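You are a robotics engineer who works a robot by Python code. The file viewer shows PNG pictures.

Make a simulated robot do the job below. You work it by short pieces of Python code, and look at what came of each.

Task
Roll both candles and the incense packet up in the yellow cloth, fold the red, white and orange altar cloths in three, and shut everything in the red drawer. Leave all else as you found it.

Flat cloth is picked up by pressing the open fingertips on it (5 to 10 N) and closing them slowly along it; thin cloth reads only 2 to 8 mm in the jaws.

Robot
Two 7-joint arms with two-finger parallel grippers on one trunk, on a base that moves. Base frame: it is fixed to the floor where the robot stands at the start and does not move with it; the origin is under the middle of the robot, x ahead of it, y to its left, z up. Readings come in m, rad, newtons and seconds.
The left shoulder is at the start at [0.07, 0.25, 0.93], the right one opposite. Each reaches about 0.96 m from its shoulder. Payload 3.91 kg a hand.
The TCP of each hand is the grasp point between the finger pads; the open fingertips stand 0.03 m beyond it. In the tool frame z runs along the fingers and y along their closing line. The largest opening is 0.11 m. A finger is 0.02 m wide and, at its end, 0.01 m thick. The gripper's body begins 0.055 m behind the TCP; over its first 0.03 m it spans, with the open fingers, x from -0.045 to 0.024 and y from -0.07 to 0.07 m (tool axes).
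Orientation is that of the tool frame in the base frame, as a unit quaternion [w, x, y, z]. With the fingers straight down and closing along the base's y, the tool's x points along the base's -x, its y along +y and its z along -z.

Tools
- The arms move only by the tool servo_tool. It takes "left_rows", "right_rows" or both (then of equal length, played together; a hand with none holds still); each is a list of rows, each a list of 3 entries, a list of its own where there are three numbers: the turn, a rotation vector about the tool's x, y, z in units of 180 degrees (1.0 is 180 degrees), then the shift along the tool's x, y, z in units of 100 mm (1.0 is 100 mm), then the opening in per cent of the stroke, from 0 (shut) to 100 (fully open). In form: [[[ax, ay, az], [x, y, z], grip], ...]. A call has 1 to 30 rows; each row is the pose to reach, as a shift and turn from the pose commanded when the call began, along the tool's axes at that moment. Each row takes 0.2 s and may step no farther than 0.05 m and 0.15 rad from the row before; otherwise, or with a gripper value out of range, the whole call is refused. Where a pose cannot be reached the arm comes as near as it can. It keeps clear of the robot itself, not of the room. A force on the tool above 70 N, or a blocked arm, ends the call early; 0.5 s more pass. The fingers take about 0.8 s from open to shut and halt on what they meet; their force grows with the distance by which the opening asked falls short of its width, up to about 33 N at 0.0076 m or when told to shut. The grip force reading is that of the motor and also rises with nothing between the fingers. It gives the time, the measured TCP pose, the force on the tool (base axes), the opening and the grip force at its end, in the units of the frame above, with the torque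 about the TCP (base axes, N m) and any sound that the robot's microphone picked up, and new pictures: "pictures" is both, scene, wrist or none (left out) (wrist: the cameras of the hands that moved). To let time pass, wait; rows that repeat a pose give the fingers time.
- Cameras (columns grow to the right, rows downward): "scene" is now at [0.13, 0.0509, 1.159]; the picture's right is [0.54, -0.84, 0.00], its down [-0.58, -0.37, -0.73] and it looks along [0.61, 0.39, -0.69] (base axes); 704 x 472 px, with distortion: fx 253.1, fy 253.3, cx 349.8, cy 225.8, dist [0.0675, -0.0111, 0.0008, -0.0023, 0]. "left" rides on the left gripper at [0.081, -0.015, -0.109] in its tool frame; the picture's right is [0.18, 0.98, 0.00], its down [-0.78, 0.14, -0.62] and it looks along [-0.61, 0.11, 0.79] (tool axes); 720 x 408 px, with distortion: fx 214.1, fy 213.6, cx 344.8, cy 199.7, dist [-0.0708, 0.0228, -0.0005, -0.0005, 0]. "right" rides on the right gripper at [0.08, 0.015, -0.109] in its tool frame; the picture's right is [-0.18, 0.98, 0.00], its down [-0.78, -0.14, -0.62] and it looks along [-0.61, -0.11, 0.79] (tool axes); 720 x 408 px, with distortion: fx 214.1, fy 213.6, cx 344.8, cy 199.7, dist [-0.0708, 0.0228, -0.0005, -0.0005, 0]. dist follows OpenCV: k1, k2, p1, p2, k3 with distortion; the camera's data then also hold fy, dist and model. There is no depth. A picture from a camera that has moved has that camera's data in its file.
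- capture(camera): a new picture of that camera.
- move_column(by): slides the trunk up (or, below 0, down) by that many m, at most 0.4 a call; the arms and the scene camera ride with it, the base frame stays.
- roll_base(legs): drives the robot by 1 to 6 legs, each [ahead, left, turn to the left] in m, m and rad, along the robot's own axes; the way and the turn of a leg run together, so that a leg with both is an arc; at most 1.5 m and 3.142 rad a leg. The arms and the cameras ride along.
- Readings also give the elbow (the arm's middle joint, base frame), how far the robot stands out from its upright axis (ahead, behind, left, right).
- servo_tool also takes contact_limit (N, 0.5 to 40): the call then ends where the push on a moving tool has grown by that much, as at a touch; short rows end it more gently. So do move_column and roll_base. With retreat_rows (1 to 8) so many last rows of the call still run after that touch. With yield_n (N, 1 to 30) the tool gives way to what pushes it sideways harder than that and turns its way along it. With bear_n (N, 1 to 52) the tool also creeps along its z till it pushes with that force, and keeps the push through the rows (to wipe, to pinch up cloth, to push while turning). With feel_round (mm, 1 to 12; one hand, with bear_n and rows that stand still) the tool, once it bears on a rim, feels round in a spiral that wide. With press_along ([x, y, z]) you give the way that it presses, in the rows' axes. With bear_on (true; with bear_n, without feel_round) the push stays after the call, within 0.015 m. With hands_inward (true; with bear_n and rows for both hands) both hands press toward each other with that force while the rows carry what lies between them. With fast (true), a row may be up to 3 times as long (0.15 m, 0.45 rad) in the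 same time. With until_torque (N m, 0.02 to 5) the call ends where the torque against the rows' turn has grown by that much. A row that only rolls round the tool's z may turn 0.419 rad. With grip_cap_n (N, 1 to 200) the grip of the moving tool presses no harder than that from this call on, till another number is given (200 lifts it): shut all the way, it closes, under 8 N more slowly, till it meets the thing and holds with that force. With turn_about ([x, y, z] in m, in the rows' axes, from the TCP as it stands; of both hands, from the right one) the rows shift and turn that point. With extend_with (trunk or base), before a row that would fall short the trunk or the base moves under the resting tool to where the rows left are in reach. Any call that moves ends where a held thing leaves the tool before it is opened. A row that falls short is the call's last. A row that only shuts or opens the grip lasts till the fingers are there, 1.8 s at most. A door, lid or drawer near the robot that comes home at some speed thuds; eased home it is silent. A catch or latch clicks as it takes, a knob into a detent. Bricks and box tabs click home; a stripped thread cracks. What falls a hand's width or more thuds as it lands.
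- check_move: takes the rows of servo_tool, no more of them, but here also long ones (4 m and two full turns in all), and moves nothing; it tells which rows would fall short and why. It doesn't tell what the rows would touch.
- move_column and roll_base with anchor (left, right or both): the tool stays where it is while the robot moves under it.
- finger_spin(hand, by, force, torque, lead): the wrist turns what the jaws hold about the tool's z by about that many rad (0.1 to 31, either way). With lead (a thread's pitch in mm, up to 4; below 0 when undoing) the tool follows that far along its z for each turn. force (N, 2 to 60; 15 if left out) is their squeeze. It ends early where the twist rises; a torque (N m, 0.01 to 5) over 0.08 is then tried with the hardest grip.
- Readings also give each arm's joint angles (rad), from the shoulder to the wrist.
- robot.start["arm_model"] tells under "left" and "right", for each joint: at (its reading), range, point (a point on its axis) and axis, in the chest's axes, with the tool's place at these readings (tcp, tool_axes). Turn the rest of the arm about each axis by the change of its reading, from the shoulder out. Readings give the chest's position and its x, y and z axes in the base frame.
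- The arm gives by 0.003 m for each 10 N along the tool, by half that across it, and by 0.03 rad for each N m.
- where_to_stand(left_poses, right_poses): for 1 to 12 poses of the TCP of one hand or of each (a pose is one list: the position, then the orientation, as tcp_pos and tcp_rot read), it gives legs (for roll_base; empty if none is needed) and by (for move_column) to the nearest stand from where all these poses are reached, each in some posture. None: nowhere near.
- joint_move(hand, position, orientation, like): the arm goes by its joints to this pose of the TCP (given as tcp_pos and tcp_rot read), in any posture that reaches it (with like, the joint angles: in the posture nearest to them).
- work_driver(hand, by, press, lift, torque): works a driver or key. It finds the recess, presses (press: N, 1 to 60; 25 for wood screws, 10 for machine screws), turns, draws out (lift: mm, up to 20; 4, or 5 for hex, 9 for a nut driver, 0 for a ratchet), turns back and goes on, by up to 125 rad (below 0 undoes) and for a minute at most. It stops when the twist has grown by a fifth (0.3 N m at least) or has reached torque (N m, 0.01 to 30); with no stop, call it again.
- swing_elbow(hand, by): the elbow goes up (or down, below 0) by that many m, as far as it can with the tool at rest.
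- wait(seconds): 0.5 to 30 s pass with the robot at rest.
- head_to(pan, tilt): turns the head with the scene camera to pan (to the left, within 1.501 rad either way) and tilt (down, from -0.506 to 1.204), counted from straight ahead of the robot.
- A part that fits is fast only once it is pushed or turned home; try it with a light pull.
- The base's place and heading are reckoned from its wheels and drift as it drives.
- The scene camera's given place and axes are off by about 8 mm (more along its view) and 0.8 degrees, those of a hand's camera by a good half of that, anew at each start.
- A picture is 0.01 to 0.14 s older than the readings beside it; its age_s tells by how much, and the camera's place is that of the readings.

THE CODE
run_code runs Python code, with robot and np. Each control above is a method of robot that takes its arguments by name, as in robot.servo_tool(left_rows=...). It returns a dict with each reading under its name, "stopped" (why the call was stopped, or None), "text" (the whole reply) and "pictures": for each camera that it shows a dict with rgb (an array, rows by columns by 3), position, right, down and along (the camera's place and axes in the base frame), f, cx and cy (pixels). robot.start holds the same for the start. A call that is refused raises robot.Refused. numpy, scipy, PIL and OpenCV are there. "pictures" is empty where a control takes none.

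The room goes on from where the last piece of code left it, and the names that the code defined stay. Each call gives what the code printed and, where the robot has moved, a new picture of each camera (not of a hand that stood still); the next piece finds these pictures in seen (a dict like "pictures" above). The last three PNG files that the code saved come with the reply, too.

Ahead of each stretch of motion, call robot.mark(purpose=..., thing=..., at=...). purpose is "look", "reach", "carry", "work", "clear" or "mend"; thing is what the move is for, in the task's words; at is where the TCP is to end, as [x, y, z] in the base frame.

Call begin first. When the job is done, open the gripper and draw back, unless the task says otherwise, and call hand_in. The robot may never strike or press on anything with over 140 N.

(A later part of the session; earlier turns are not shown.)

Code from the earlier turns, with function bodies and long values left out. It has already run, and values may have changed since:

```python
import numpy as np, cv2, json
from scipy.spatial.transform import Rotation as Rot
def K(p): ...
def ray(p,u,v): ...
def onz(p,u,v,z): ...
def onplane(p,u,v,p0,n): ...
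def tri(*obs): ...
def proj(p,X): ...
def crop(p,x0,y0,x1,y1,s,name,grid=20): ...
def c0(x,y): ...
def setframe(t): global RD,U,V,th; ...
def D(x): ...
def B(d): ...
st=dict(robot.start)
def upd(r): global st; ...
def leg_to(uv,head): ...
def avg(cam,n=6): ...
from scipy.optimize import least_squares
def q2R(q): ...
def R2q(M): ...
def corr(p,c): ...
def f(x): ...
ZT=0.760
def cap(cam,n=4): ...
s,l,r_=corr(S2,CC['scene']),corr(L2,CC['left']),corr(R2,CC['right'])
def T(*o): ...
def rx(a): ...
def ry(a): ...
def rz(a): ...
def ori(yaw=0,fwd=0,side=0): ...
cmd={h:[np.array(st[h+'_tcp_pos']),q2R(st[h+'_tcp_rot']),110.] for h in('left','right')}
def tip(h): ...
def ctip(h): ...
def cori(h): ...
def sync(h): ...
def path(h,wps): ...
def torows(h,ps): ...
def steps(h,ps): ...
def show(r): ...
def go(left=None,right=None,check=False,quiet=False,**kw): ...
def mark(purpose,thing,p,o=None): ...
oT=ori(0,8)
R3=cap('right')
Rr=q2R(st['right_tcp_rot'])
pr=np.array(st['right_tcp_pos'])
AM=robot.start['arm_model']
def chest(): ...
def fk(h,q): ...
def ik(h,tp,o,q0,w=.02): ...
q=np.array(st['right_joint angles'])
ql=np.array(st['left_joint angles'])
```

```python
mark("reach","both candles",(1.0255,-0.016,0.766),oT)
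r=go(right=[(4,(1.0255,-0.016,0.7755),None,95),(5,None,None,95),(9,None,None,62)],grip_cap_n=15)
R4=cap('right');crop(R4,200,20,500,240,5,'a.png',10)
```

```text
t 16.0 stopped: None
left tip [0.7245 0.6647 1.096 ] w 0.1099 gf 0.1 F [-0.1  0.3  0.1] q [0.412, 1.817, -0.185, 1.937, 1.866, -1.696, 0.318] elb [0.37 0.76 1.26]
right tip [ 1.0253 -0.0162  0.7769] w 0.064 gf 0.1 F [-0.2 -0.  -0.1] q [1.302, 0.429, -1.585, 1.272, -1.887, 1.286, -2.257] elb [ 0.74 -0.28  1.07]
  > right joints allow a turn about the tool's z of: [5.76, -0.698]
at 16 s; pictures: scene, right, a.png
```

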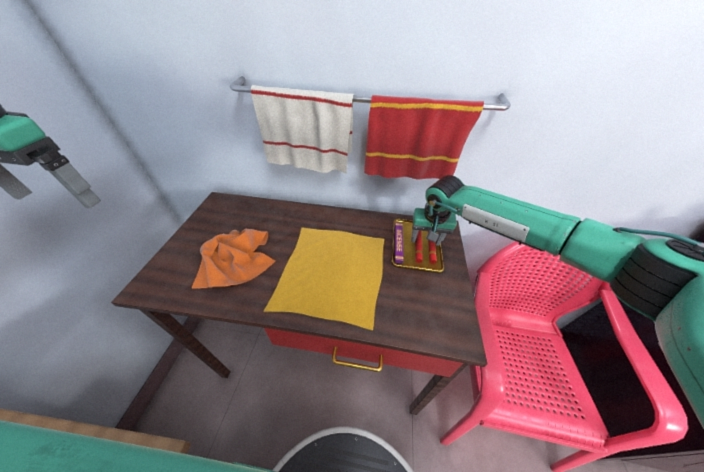

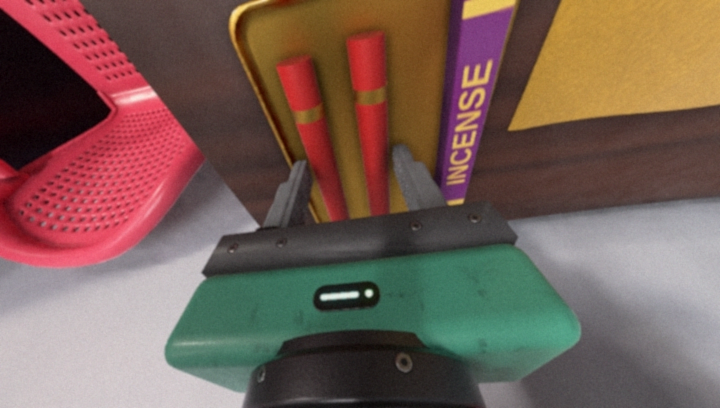

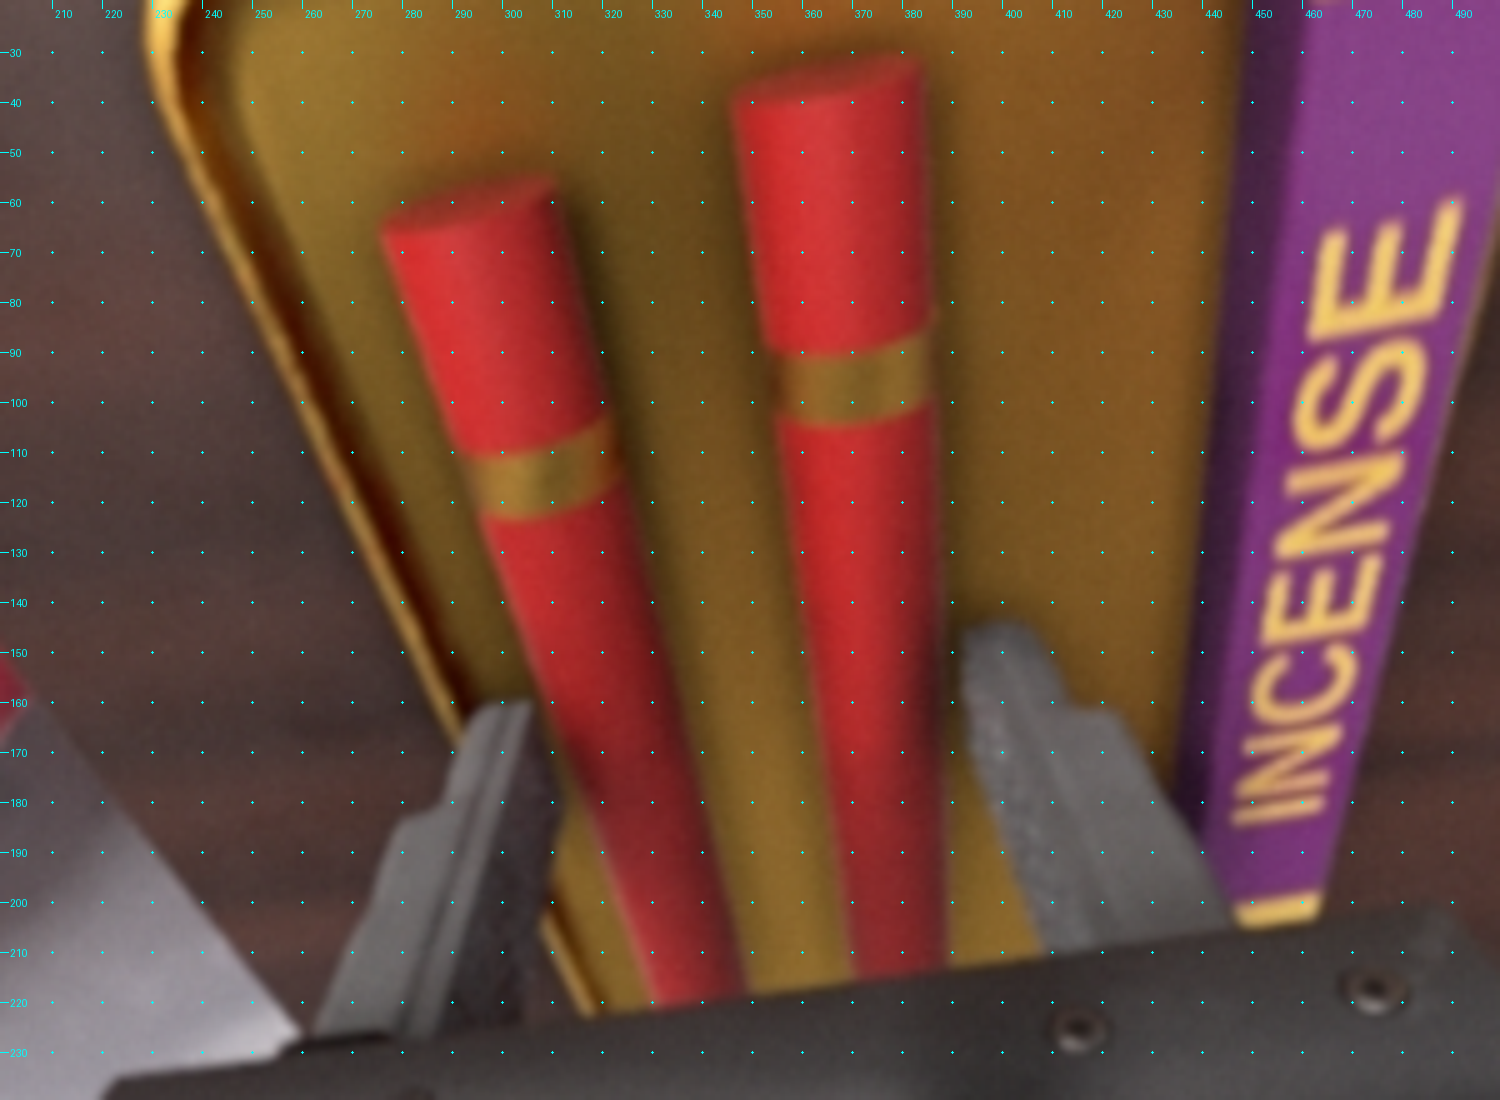

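```python
r=go(right=[(3,(1.0255,-0.0155,0.7655),None,58),(7,None,None,28),(9,None,None,0)],grip_cap_n=15)
R5=cap('right');crop(R5,200,20,500,240,5,'a.png',10)
# outline of the yellow cloth
def outline(p,mask,z,eps=1.0):
    cs,_=cv2.findContours(mask.astype(np.uint8),cv2.RETR_EXTERNAL,cv2.CHAIN_APPROX_NONE);c=max(cs,key=cv2.contourArea)
    return np.array([D(onz(p,*q[0],z))[:2] for q in cv2.approxPolyDP(c,eps,True)])
def hsv(p): return cv2.cvtColor(p['rgb'],cv2.COLOR_RGB2HSV).astype(int)
H=hsv(s);print(outline(s,(H[...,0]>15)&(H[...,0]<32)&(H[...,1]>110)&(H[...,2]>110),.762,.8).round(3))
```

```text
t 37.9 stopped: None
left tip [0.7248 0.6646 1.0962] w 0.1099 gf 0.1 F [0.1 0.3 0.2] q [0.412, 1.817, -0.187, 1.937, 1.866, -1.696, 0.318] elb [0.37 0.76 1.26]
right tip [ 1.0252 -0.0164  0.7662] w 0.0418 gf 16.0 F [-0.1 -0.2 -1.4] q [1.288, 0.424, -1.588, 1.258, -1.892, 1.271, -2.262] elb [ 0.74 -0.28  1.07]
  > right joints allow a turn about the tool's z of: [5.76, -0.698]
[[1.033 0.391]
 [0.957 0.385]
 [0.855 0.395]
 [0.809 0.392]
 [0.734 0.401]
 [0.729 0.399]
 [0.739 0.329]
 [0.733 0.238]
 [0.735 0.192]
 [0.725 0.12 ]
 [0.733 0.116]
 [0.735 0.118]
 [0.738 0.116]
 [0.79  0.118]
 [0.879 0.106]
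 [0.91  0.108]
 [0.914 0.106]
 [0.947 0.111]
 [0.952 0.108]
 [1.012 0.112]
 [1.026 0.11 ]
 [1.03  0.113]
 [1.027 0.18 ]
 [1.039 0.246]
 [1.028 0.337]]
at 38 s; pictures: scene, right, a.png
```

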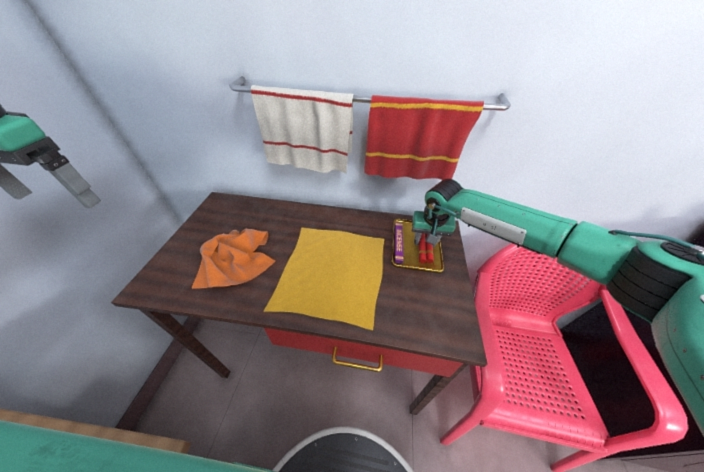

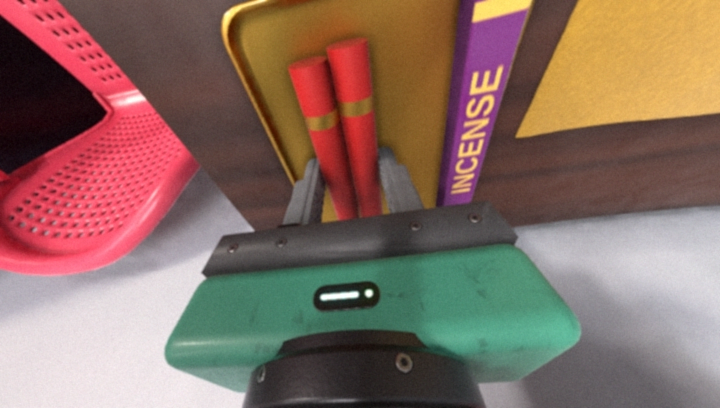

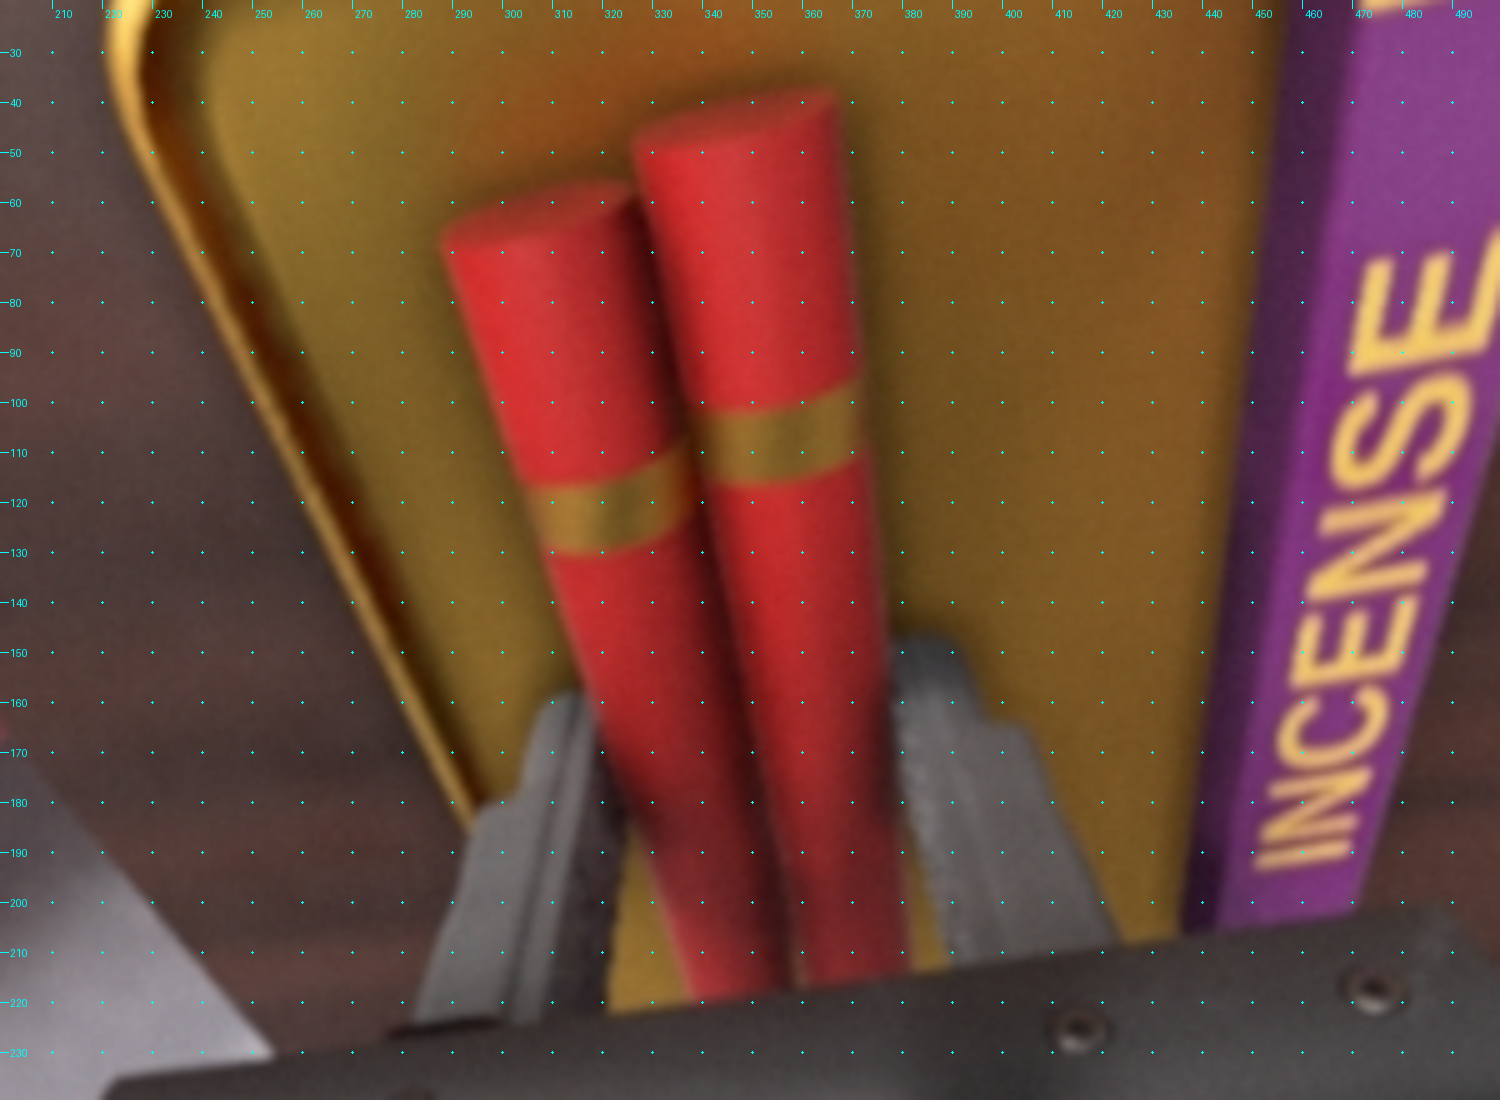

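```python
oP=rz(-90)@oT
mark("carry","both candles",(0.851,0.254,0.767),oP)
r=go(right=[(4,(1.015,-0.012,0.82),oT,None),(11,(0.91,0.16,0.845),rz(-55)@oT,None),(17,(0.851,0.254,0.80),oP,None),(20,(0.851,0.254,0.775),None,None)])
R6=cap('right')
```

```text
t 42.5 stopped: None
left tip [0.7245 0.6647 1.0961] w 0.1099 gf 0.1 F [0.1 0.3 0.2] q [0.407, 1.815, -0.182, 1.941, 1.866, -1.696, 0.321] elb [0.37 0.76 1.26]
right tip [0.8507 0.2532 0.7751] w 0.0418 gf 16.6 F [-0.2  0.2 -0.9] q [1.185, -0.091, -1.536, 1.26, -1.99, 1.655, -0.218] elb [ 0.75 -0.07  1.02]
  > right joints allow a turn about the tool's z of: [3.491, -2.793]
at 43 s; pictures: scene, right
```

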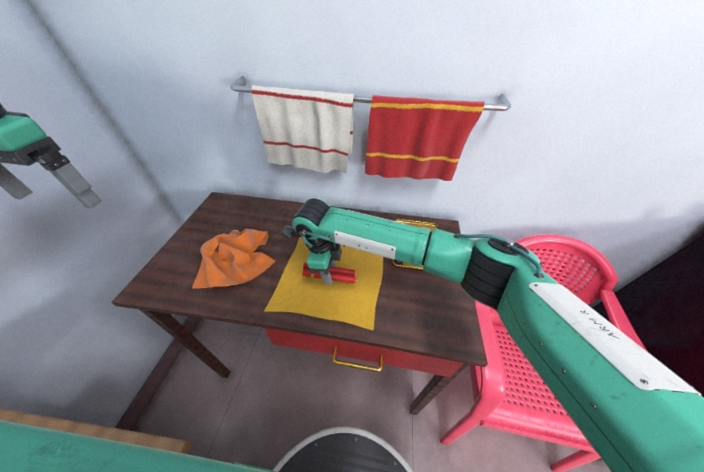

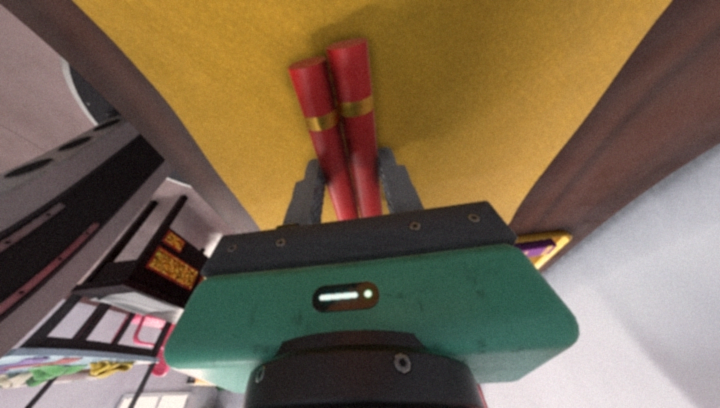

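```python
r=go(right=[(4,(0.851,0.254,0.762),None,None)],contact_limit=2.5)
zt=tip('right')[2]
mark("clear","both candles",(0.851,0.254,0.82),oP)
r=go(right=[(1,None,None,52),(5,(0.851,0.254,0.82),None,52)])
R7=cap('right');crop(R7,200,20,500,240,5,'a.png',10)
```

```text
t 45.8 stopped: None
left tip [0.7245 0.6648 1.0961] w 0.1099 gf 0.0 F [0.1 0.2 0.3] q [0.407, 1.815, -0.18, 1.941, 1.866, -1.696, 0.321] elb [0.37 0.76 1.26]
right tip [0.851  0.2532 0.7633] w 0.0418 gf 15.9 F [-0.3 -0.1 -0.7] q [1.173, -0.094, -1.548, 1.244, -2.0, 1.637, -0.225] elb [ 0.75 -0.07  1.02]
  > right joints allow a turn about the tool's z of: [3.491, -2.793]
t 47.2 stopped: None
left tip [0.7245 0.6647 1.0961] w 0.1099 gf 0.0 F [-0.1  0.4  0.1] q [0.407, 1.815, -0.18, 1.939, 1.866, -1.696, 0.321] elb [0.37 0.76 1.26]
right tip [0.8507 0.2537 0.8212] w 0.0518 gf 0.0 F [ 0.  -0.2 -0.3] q [1.244, -0.086, -1.499, 1.309, -1.939, 1.717, -0.195] elb [ 0.76 -0.08  1.04]
  > right joints allow a turn about the tool's z of: [3.316, -2.793]
at 47 s; pictures: scene, right, a.png
```

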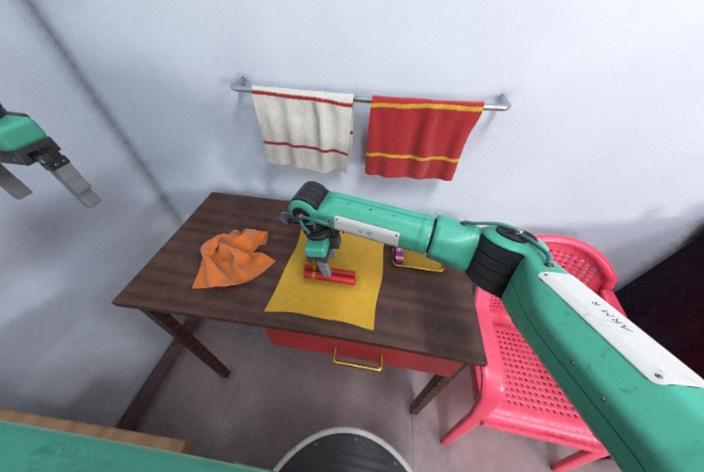

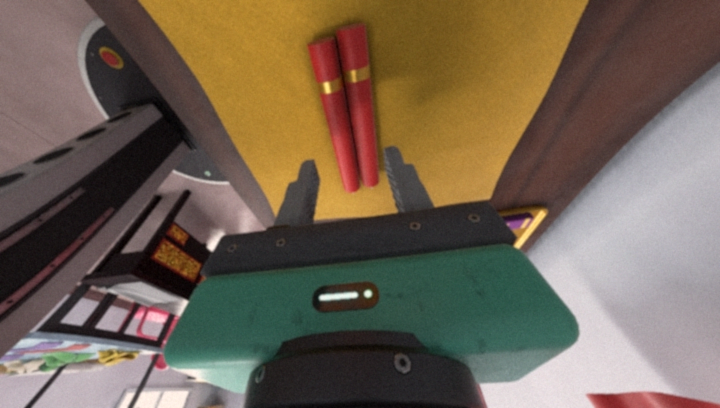

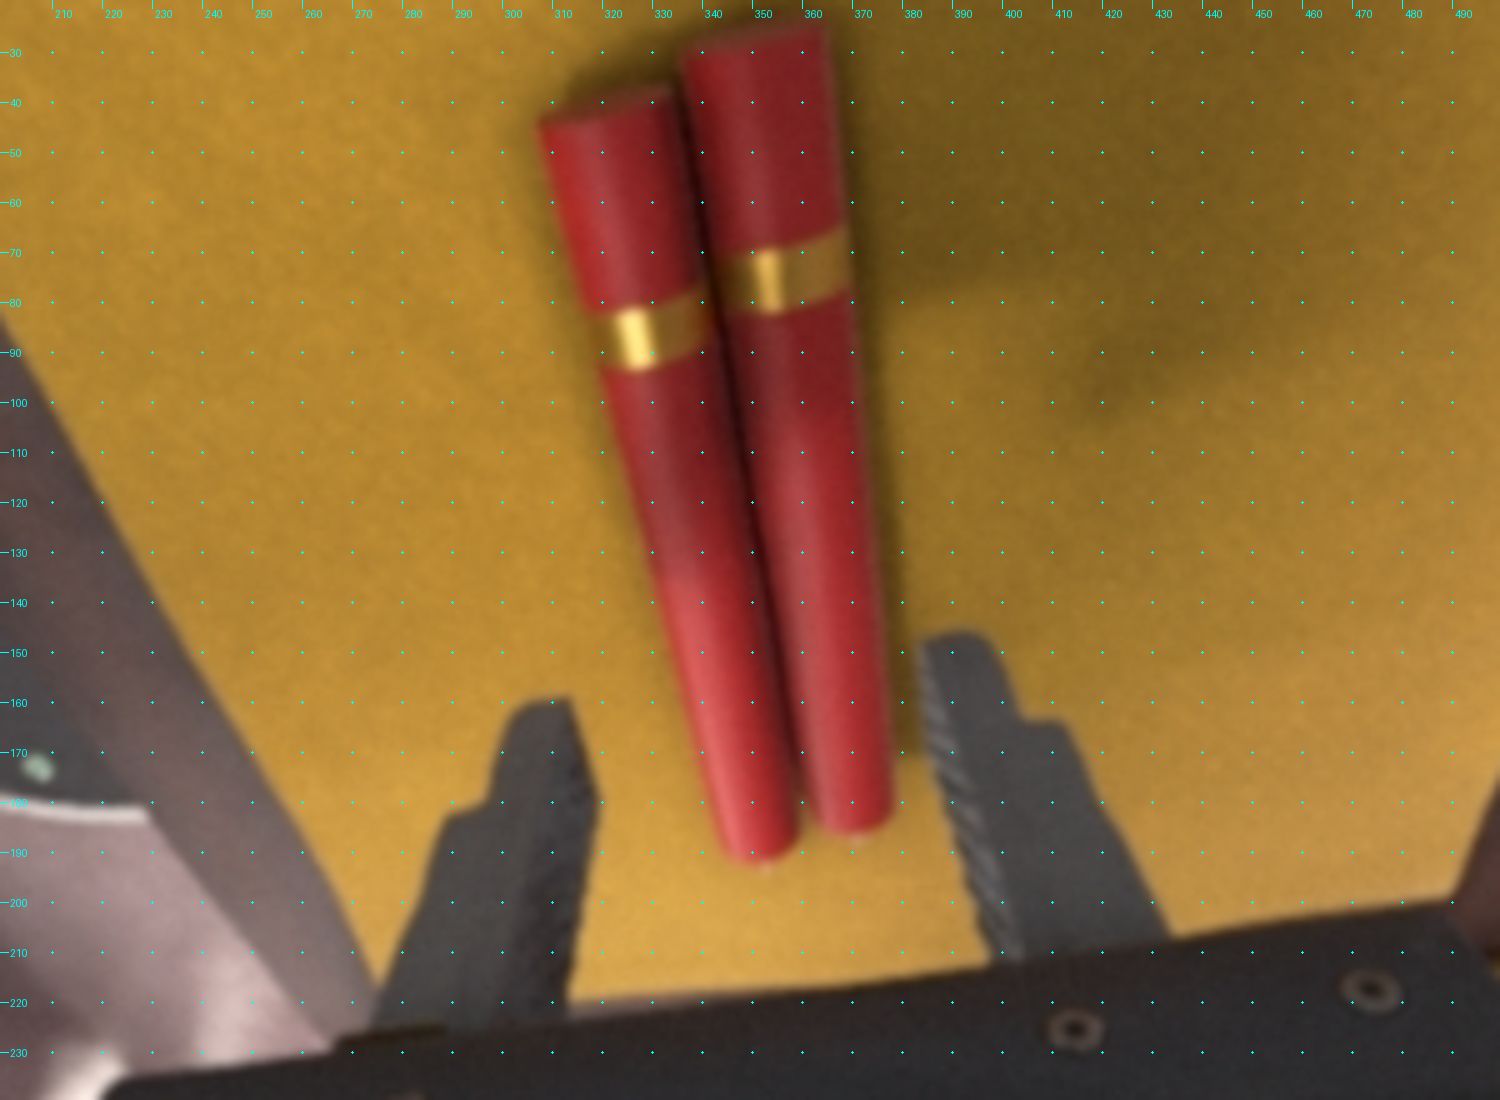

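```python
for n,uv in dict(a1=(307.5,45),a2=(334,38),b1=(336,31),b2=(365,25),a3=(343.5,183),a4=(359,183),b3=(361.5,180),b4=(378,179)).items(): print(n,D(onz(R7,*uv,.769)))
for n,uv in dict(a=(470,30),b=(498,100),c=(443.5,195),d=(470,195)).items(): print('pk',D(onz(R5,*uv,.782)))
oK=rz(2)@oT
mark("reach","incense packet",(1.014,0.0655,0.773),oK)
r=go(right=[(6,(0.92,0.18,0.85),rz(-45)@oT,48),(13,(1.012,0.0655,0.812),oK,42),(16,(1.014,0.0655,0.792),None,40)])
R8=cap('right');crop(R8,200,0,500,240,5,'a.png',10)
```

```text
a1 [0.8331 0.3235 0.769 ]
a2 [0.8532 0.3239 0.769 ]
b1 [0.8555 0.3278 0.769 ]
b2 [0.8763 0.3274 0.769 ]
a3 [0.8331 0.1834 0.769 ]
a4 [0.851  0.1797 0.769 ]
b3 [0.8546 0.1838 0.769 ]
b4 [0.8737 0.1814 0.769 ]
pk [0.9519 0.0517 0.782 ]
pk [0.9885 0.0754 0.782 ]
pk [1.0635 0.0549 0.782 ]
pk [1.0682 0.0775 0.782 ]
t 50.7 stopped: None
left tip [0.7247 0.6647 1.0962] w 0.1099 gf 0.0 F [0.1 0.3 0.1] q [0.41, 1.817, -0.183, 1.937, 1.868, -1.698, 0.318] elb [0.37 0.76 1.26]
right tip [1.0136 0.0643 0.7927] w 0.0396 gf 0.1 F [-0.2 -0.2  0.3] q [1.333, 0.295, -1.602, 1.253, -1.878, 1.321, -2.183] elb [ 0.76 -0.23  1.08]
  > right joints allow a turn about the tool's z of: [5.585, -0.698]
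at 51 s; pictures: scene, right, a.png
```

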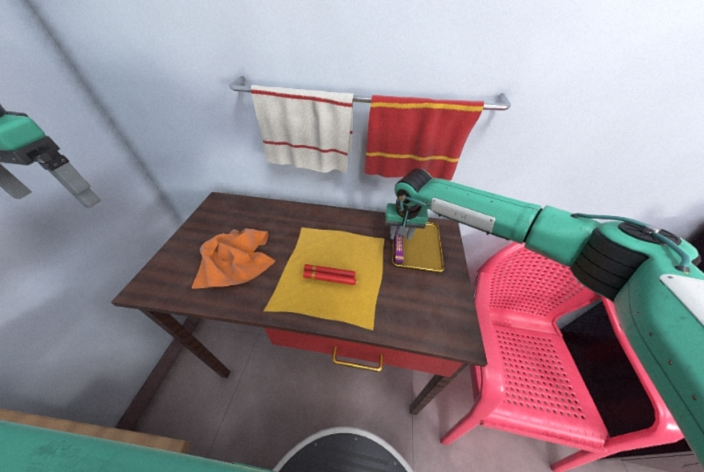

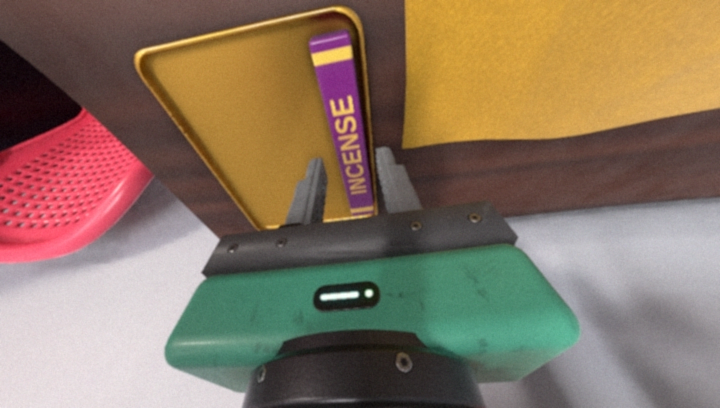

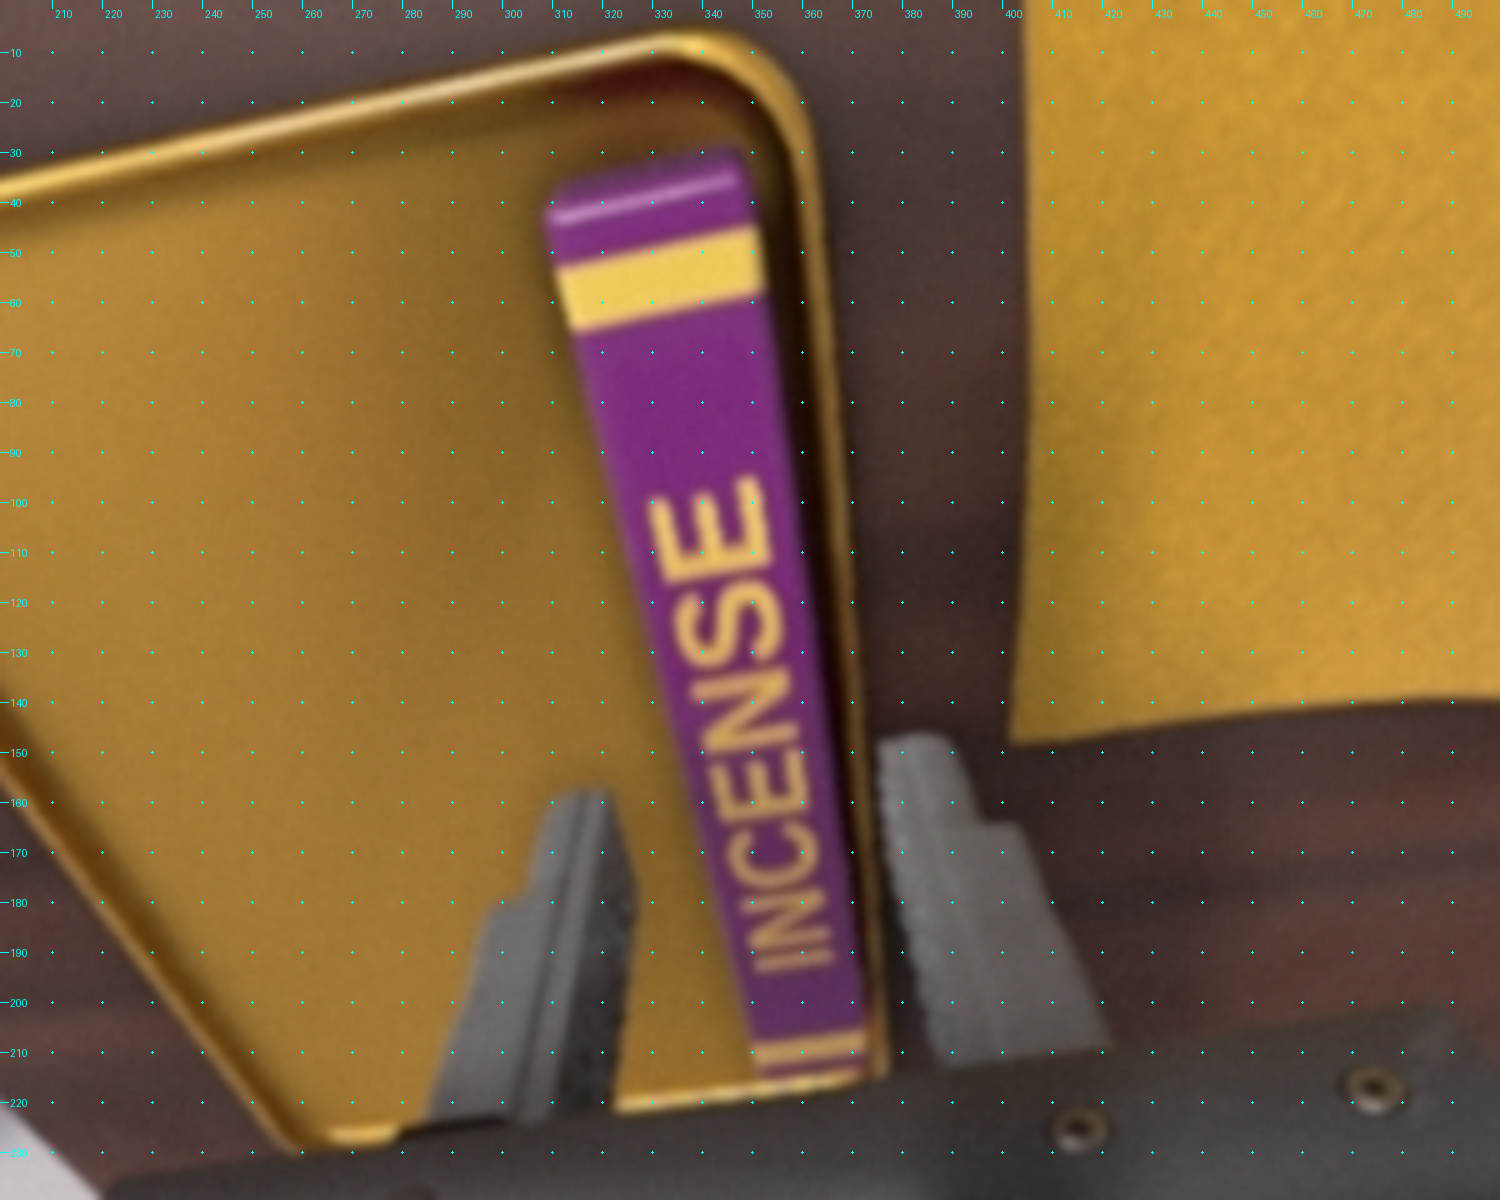

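```python
Rr=q2R(st['right_tcp_rot']);pr=np.array(st['right_tcp_pos'])
for n,uv,tp in [('Lpad near',(375,147.5),(.01,.0198,.03)),('Rpad near',(321.5,157.5),(.01,-.0198,.03)),('Rpad far',(327,180),(-.01,-.0198,.03))]:
    print(n,uv,proj(R8,pr+Rr@tp)[0])
print('stripe corner',T((R8,314,66),(R5,469,24)),T((R8,350,208.5),(R5,447,205)))
for n,uv in dict(a=(310.5,53),b=(350.5,44.5),c=(350,208.5),d=(372.5,205.5)).items(): print('pk',D(onz(R8,*uv,.782)))
print('rim corner',T((R8,138,58),(R3,259.5,22)),T((R8,362,30),(r_,307,142)))
```

```text
Lpad near (375, 147.5) [374.0347 143.1173]
Rpad near (321.5, 157.5) [321.8691 152.1323]
Rpad far (327, 180) [327.9908 174.2786]
stripe corner (array([0.9492, 0.0511, 0.7812]), [0.0004, 0.0004]) (array([1.072 , 0.0568, 0.7889]), [0.0022, 0.0022])
pk [0.9416 0.0508 0.782 ]
pk [0.941  0.0746 0.782 ]
pk [1.0831 0.0557 0.782 ]
pk [1.0825 0.0792 0.782 ]
rim corner (array([ 0.9286, -0.0649,  0.7653]), [0.0005, 0.0005]) (array([0.9351, 0.0819, 0.7808]), [0.0001, 0.0001])
at 51 s; pictures: none, as the robot has not moved
```

```python
r=go(right=[(4,(1.014,0.0662,0.772),None,34)])
r=go(right=[(1,None,None,0)],grip_cap_n=12)
assert 0.018<st['right_grip_width']<0.028
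oP2=rz(-90.5)@oT
mark("carry","incense packet",(0.854,0.254,0.79),oP2)
r=go(right=[(4,(1.005,0.068,0.825),oK,None),(11,(0.905,0.19,0.85),rz(-58)@oT,None),(16,(0.8543,0.2545,0.818),oP2,None),(19,(0.8543,0.2545,0.798),None,None)])
R9=cap('right');crop(R9,200,0,500,240,5,'a.png',10)
```

```text
t 51.8 stopped: None
left tip [0.7246 0.6646 1.0962] w 0.1099 gf 0.0 F [0.2 0.4 0.2] q [0.41, 1.817, -0.183, 1.937, 1.868, -1.698, 0.318] elb [0.37 0.76 1.26]
right tip [1.0137 0.0653 0.7737] w 0.0337 gf 0.1 F [-0.3 -0.5  0.6] q [1.309, 0.283, -1.613, 1.227, -1.89, 1.297, -2.189] elb [ 0.76 -0.22  1.07]
  > right joints allow a turn about the tool's z of: [5.585, -0.698]
t 53.3 stopped: None
left tip [0.7245 0.6647 1.0962] w 0.1099 gf 0.1 F [-0.   0.2 -0.1] q [0.41, 1.817, -0.183, 1.937, 1.866, -1.698, 0.318] elb [0.37 0.76 1.26]
right tip [1.0138 0.0658 0.7737] w 0.0233 gf 9.9 F [-0.4 -1.   1.6] q [1.309, 0.284, -1.611, 1.227, -1.89, 1.293, -2.189] elb [ 0.76 -0.22  1.07]
  > right joints allow a turn about the tool's z of: [5.585, -0.698]
t 57.5 stopped: None
left tip [0.7245 0.6648 1.096 ] w 0.1099 gf 0.1 F [ 0.   0.4 -0.1] q [0.407, 1.815, -0.18, 1.941, 1.866, -1.698, 0.321] elb [0.37 0.76 1.26]
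right tip [0.8539 0.2537 0.7985] w 0.0233 gf 10.0 F [ 0.1 -0.   0.1] q [1.215, -0.089, -1.515, 1.281, -1.97, 1.684, -0.209] elb [ 0.75 -0.07  1.03]
  > right joints allow a turn about the tool's z of: [3.491, -2.793]
at 58 s; pictures: scene, right, a.png
```

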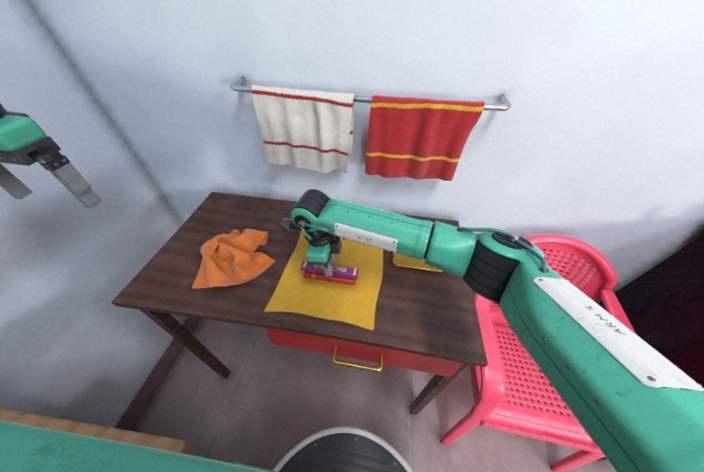

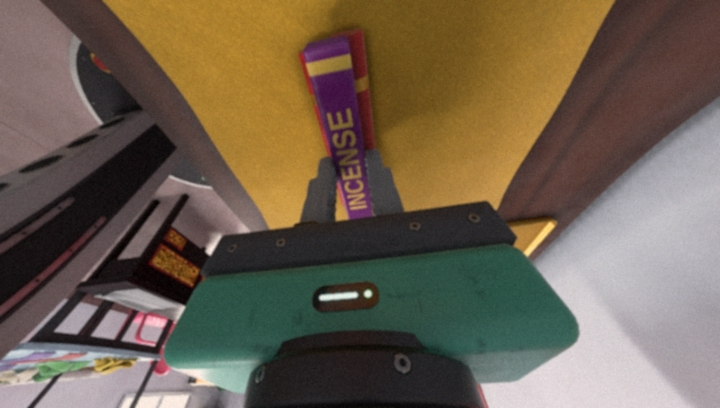

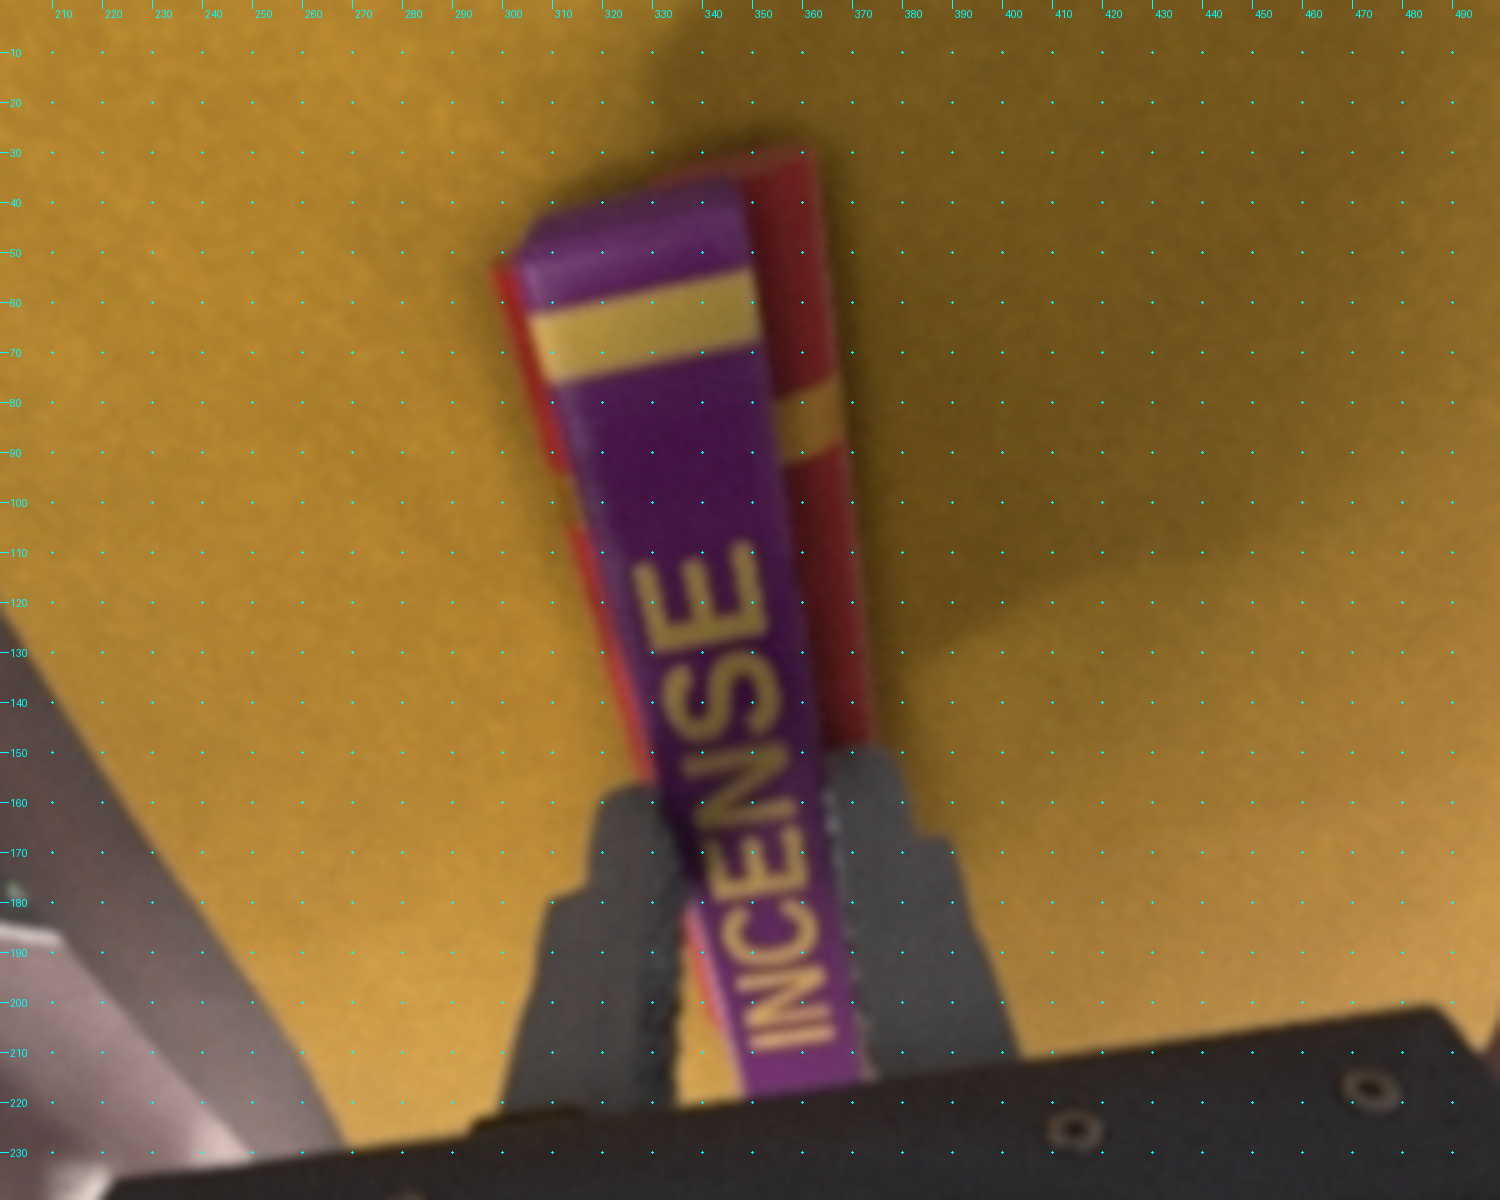

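```python
r=go(right=[(4,(0.8543,0.2545,0.786),None,None)],contact_limit=1.2)
p=tip('right')
oF=ori(-90)
mark("clear","incense packet",(0.84,0.25,0.84),oP2)
r=go(right=[(1,None,None,36),(5,(0.852,0.254,0.835),None,36)])
R10=cap('right');crop(R10,200,0,500,240,5,'a.png',10)
```

```text
t 58.9 stopped: stopped in row 4 (right hand): the force on the tool changed by as much as was asked; the commanded pose now lies on the row's line, as far along as the tool got
left tip [0.7245 0.6647 1.0961] w 0.1099 gf 0.0 F [0.1 0.4 0.2] q [0.407, 1.815, -0.18, 1.939, 1.866, -1.698, 0.321] elb [0.37 0.76 1.26]
right tip [0.8543 0.2535 0.7918] w 0.0233 gf 9.5 F [-0.  -0.1  0.9] q [1.21, -0.091, -1.522, 1.271, -1.976, 1.674, -0.213] elb [ 0.75 -0.07  1.03]
  > right joints allow a turn about the tool's z of: [3.491, -2.793]
  > stopped in row 4 (right hand): the force on the tool changed by as much as was asked; the commanded pose now lies on the row's line, as far along as the tool got
t 60.6 stopped: None
left tip [0.7245 0.6647 1.0961] w 0.1099 gf 0.0 F [0.  0.4 0. ] q [0.407, 1.815, -0.18, 1.939, 1.866, -1.698, 0.321] elb [0.37 0.76 1.26]
right tip [0.8518 0.2546 0.835 ] w 0.0363 gf 0.1 F [-0.  -0.4 -0.3] q [1.262, -0.086, -1.485, 1.319, -1.929, 1.735, -0.187] elb [ 0.76 -0.08  1.05]
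  > right joints allow a turn about the tool's z of: [3.316, -2.793]
at 61 s; pictures: scene, right, a.png
```

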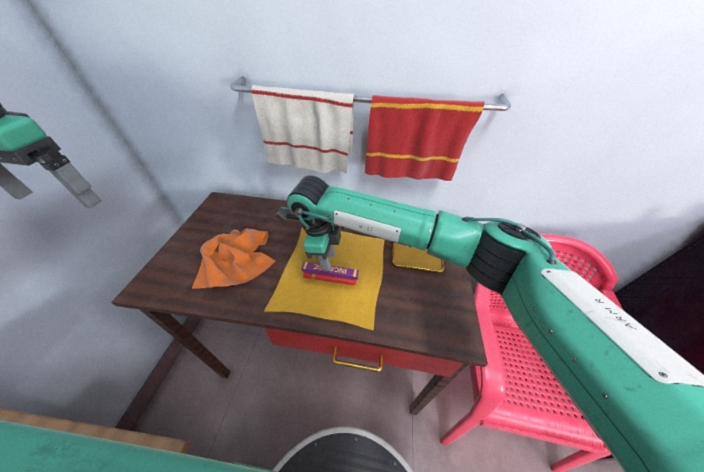

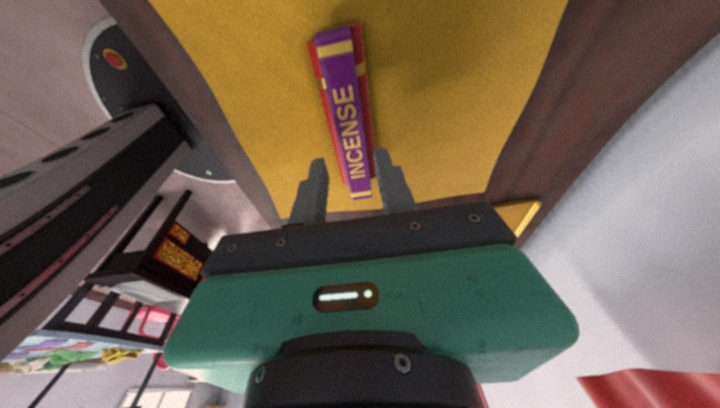

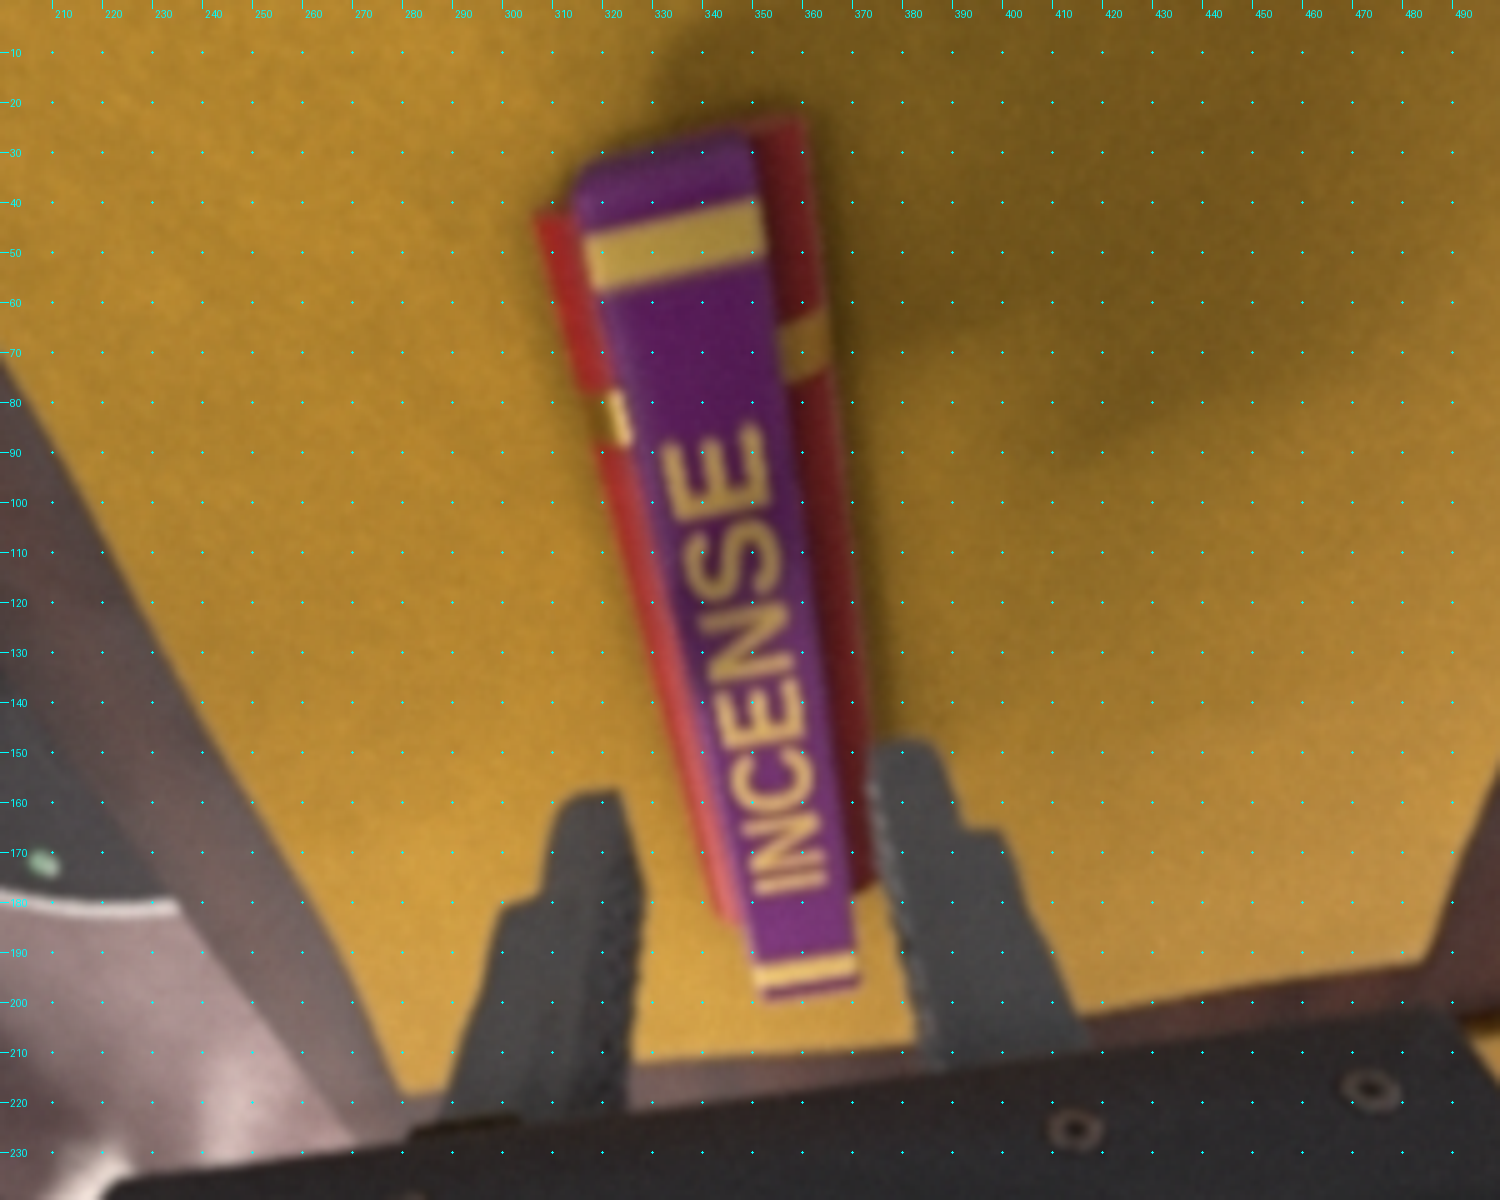

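```python
Lw=[(9,(0.755,0.43,0.90),ori(-60),50),(15,(0.763,0.352,0.81),oF,36),(18,(0.763,0.35,0.775),None,36)]
Rw=[(6,(0.79,0.19,0.84),oF,36),(12,(0.756,0.16,0.80),None,36),(18,(0.756,0.16,0.775),None,36)]
go(left=Lw,right=Rw,check=True)
mark("reach","near edge of the yellow cloth",(0.756,0.16,0.76),oF)
r=go(left=Lw,right=Rw)
La,Ra=cap('left'),cap('right');crop(La,200,40,500,240,4,'a.png',10);crop(Ra,200,40,500,240,4,'b.png',10)
```

```text
left steps 0.046 0.116
right steps 0.021 0.024
left hand would fall short: row 18 (row 18: joint 1, 2 at its end (1 is at the shoulder); short by 0.008 m and 0.0 rad; another posture of the arm reaches the last pose; with extend_with the robot looks for a place from which the rows are in reach)
t 65.3 stopped: None
left tip [0.7606 0.3502 0.7844] w 0.0363 gf 0.0 F [0.2 0.6 0.2] q [-1.157, 2.562, 0.51, 2.131, 1.44, -0.702, -0.148] elb [0.7  0.58 1.29]
right tip [0.7554 0.1608 0.7752] w 0.0363 gf 0.1 F [-0.4 -0.3  0.3] q [1.087, 0.25, -1.522, 1.831, -2.042, 1.616, -0.012] elb [ 0.73 -0.21  0.99]
  > left hand out of reach, approached as far as the arm can: row 18 (row 18: joint 1, 2 at its end (1 is at the shoulder); short by 0.008 m and 0.0 rad)
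  > left joints allow a turn about the tool's z of: [2.793, -3.142]
  > right joints allow a turn about the tool's z of: [3.316, -3.142]
at 65 s; pictures: scene, right, left, a.png, b.png
```

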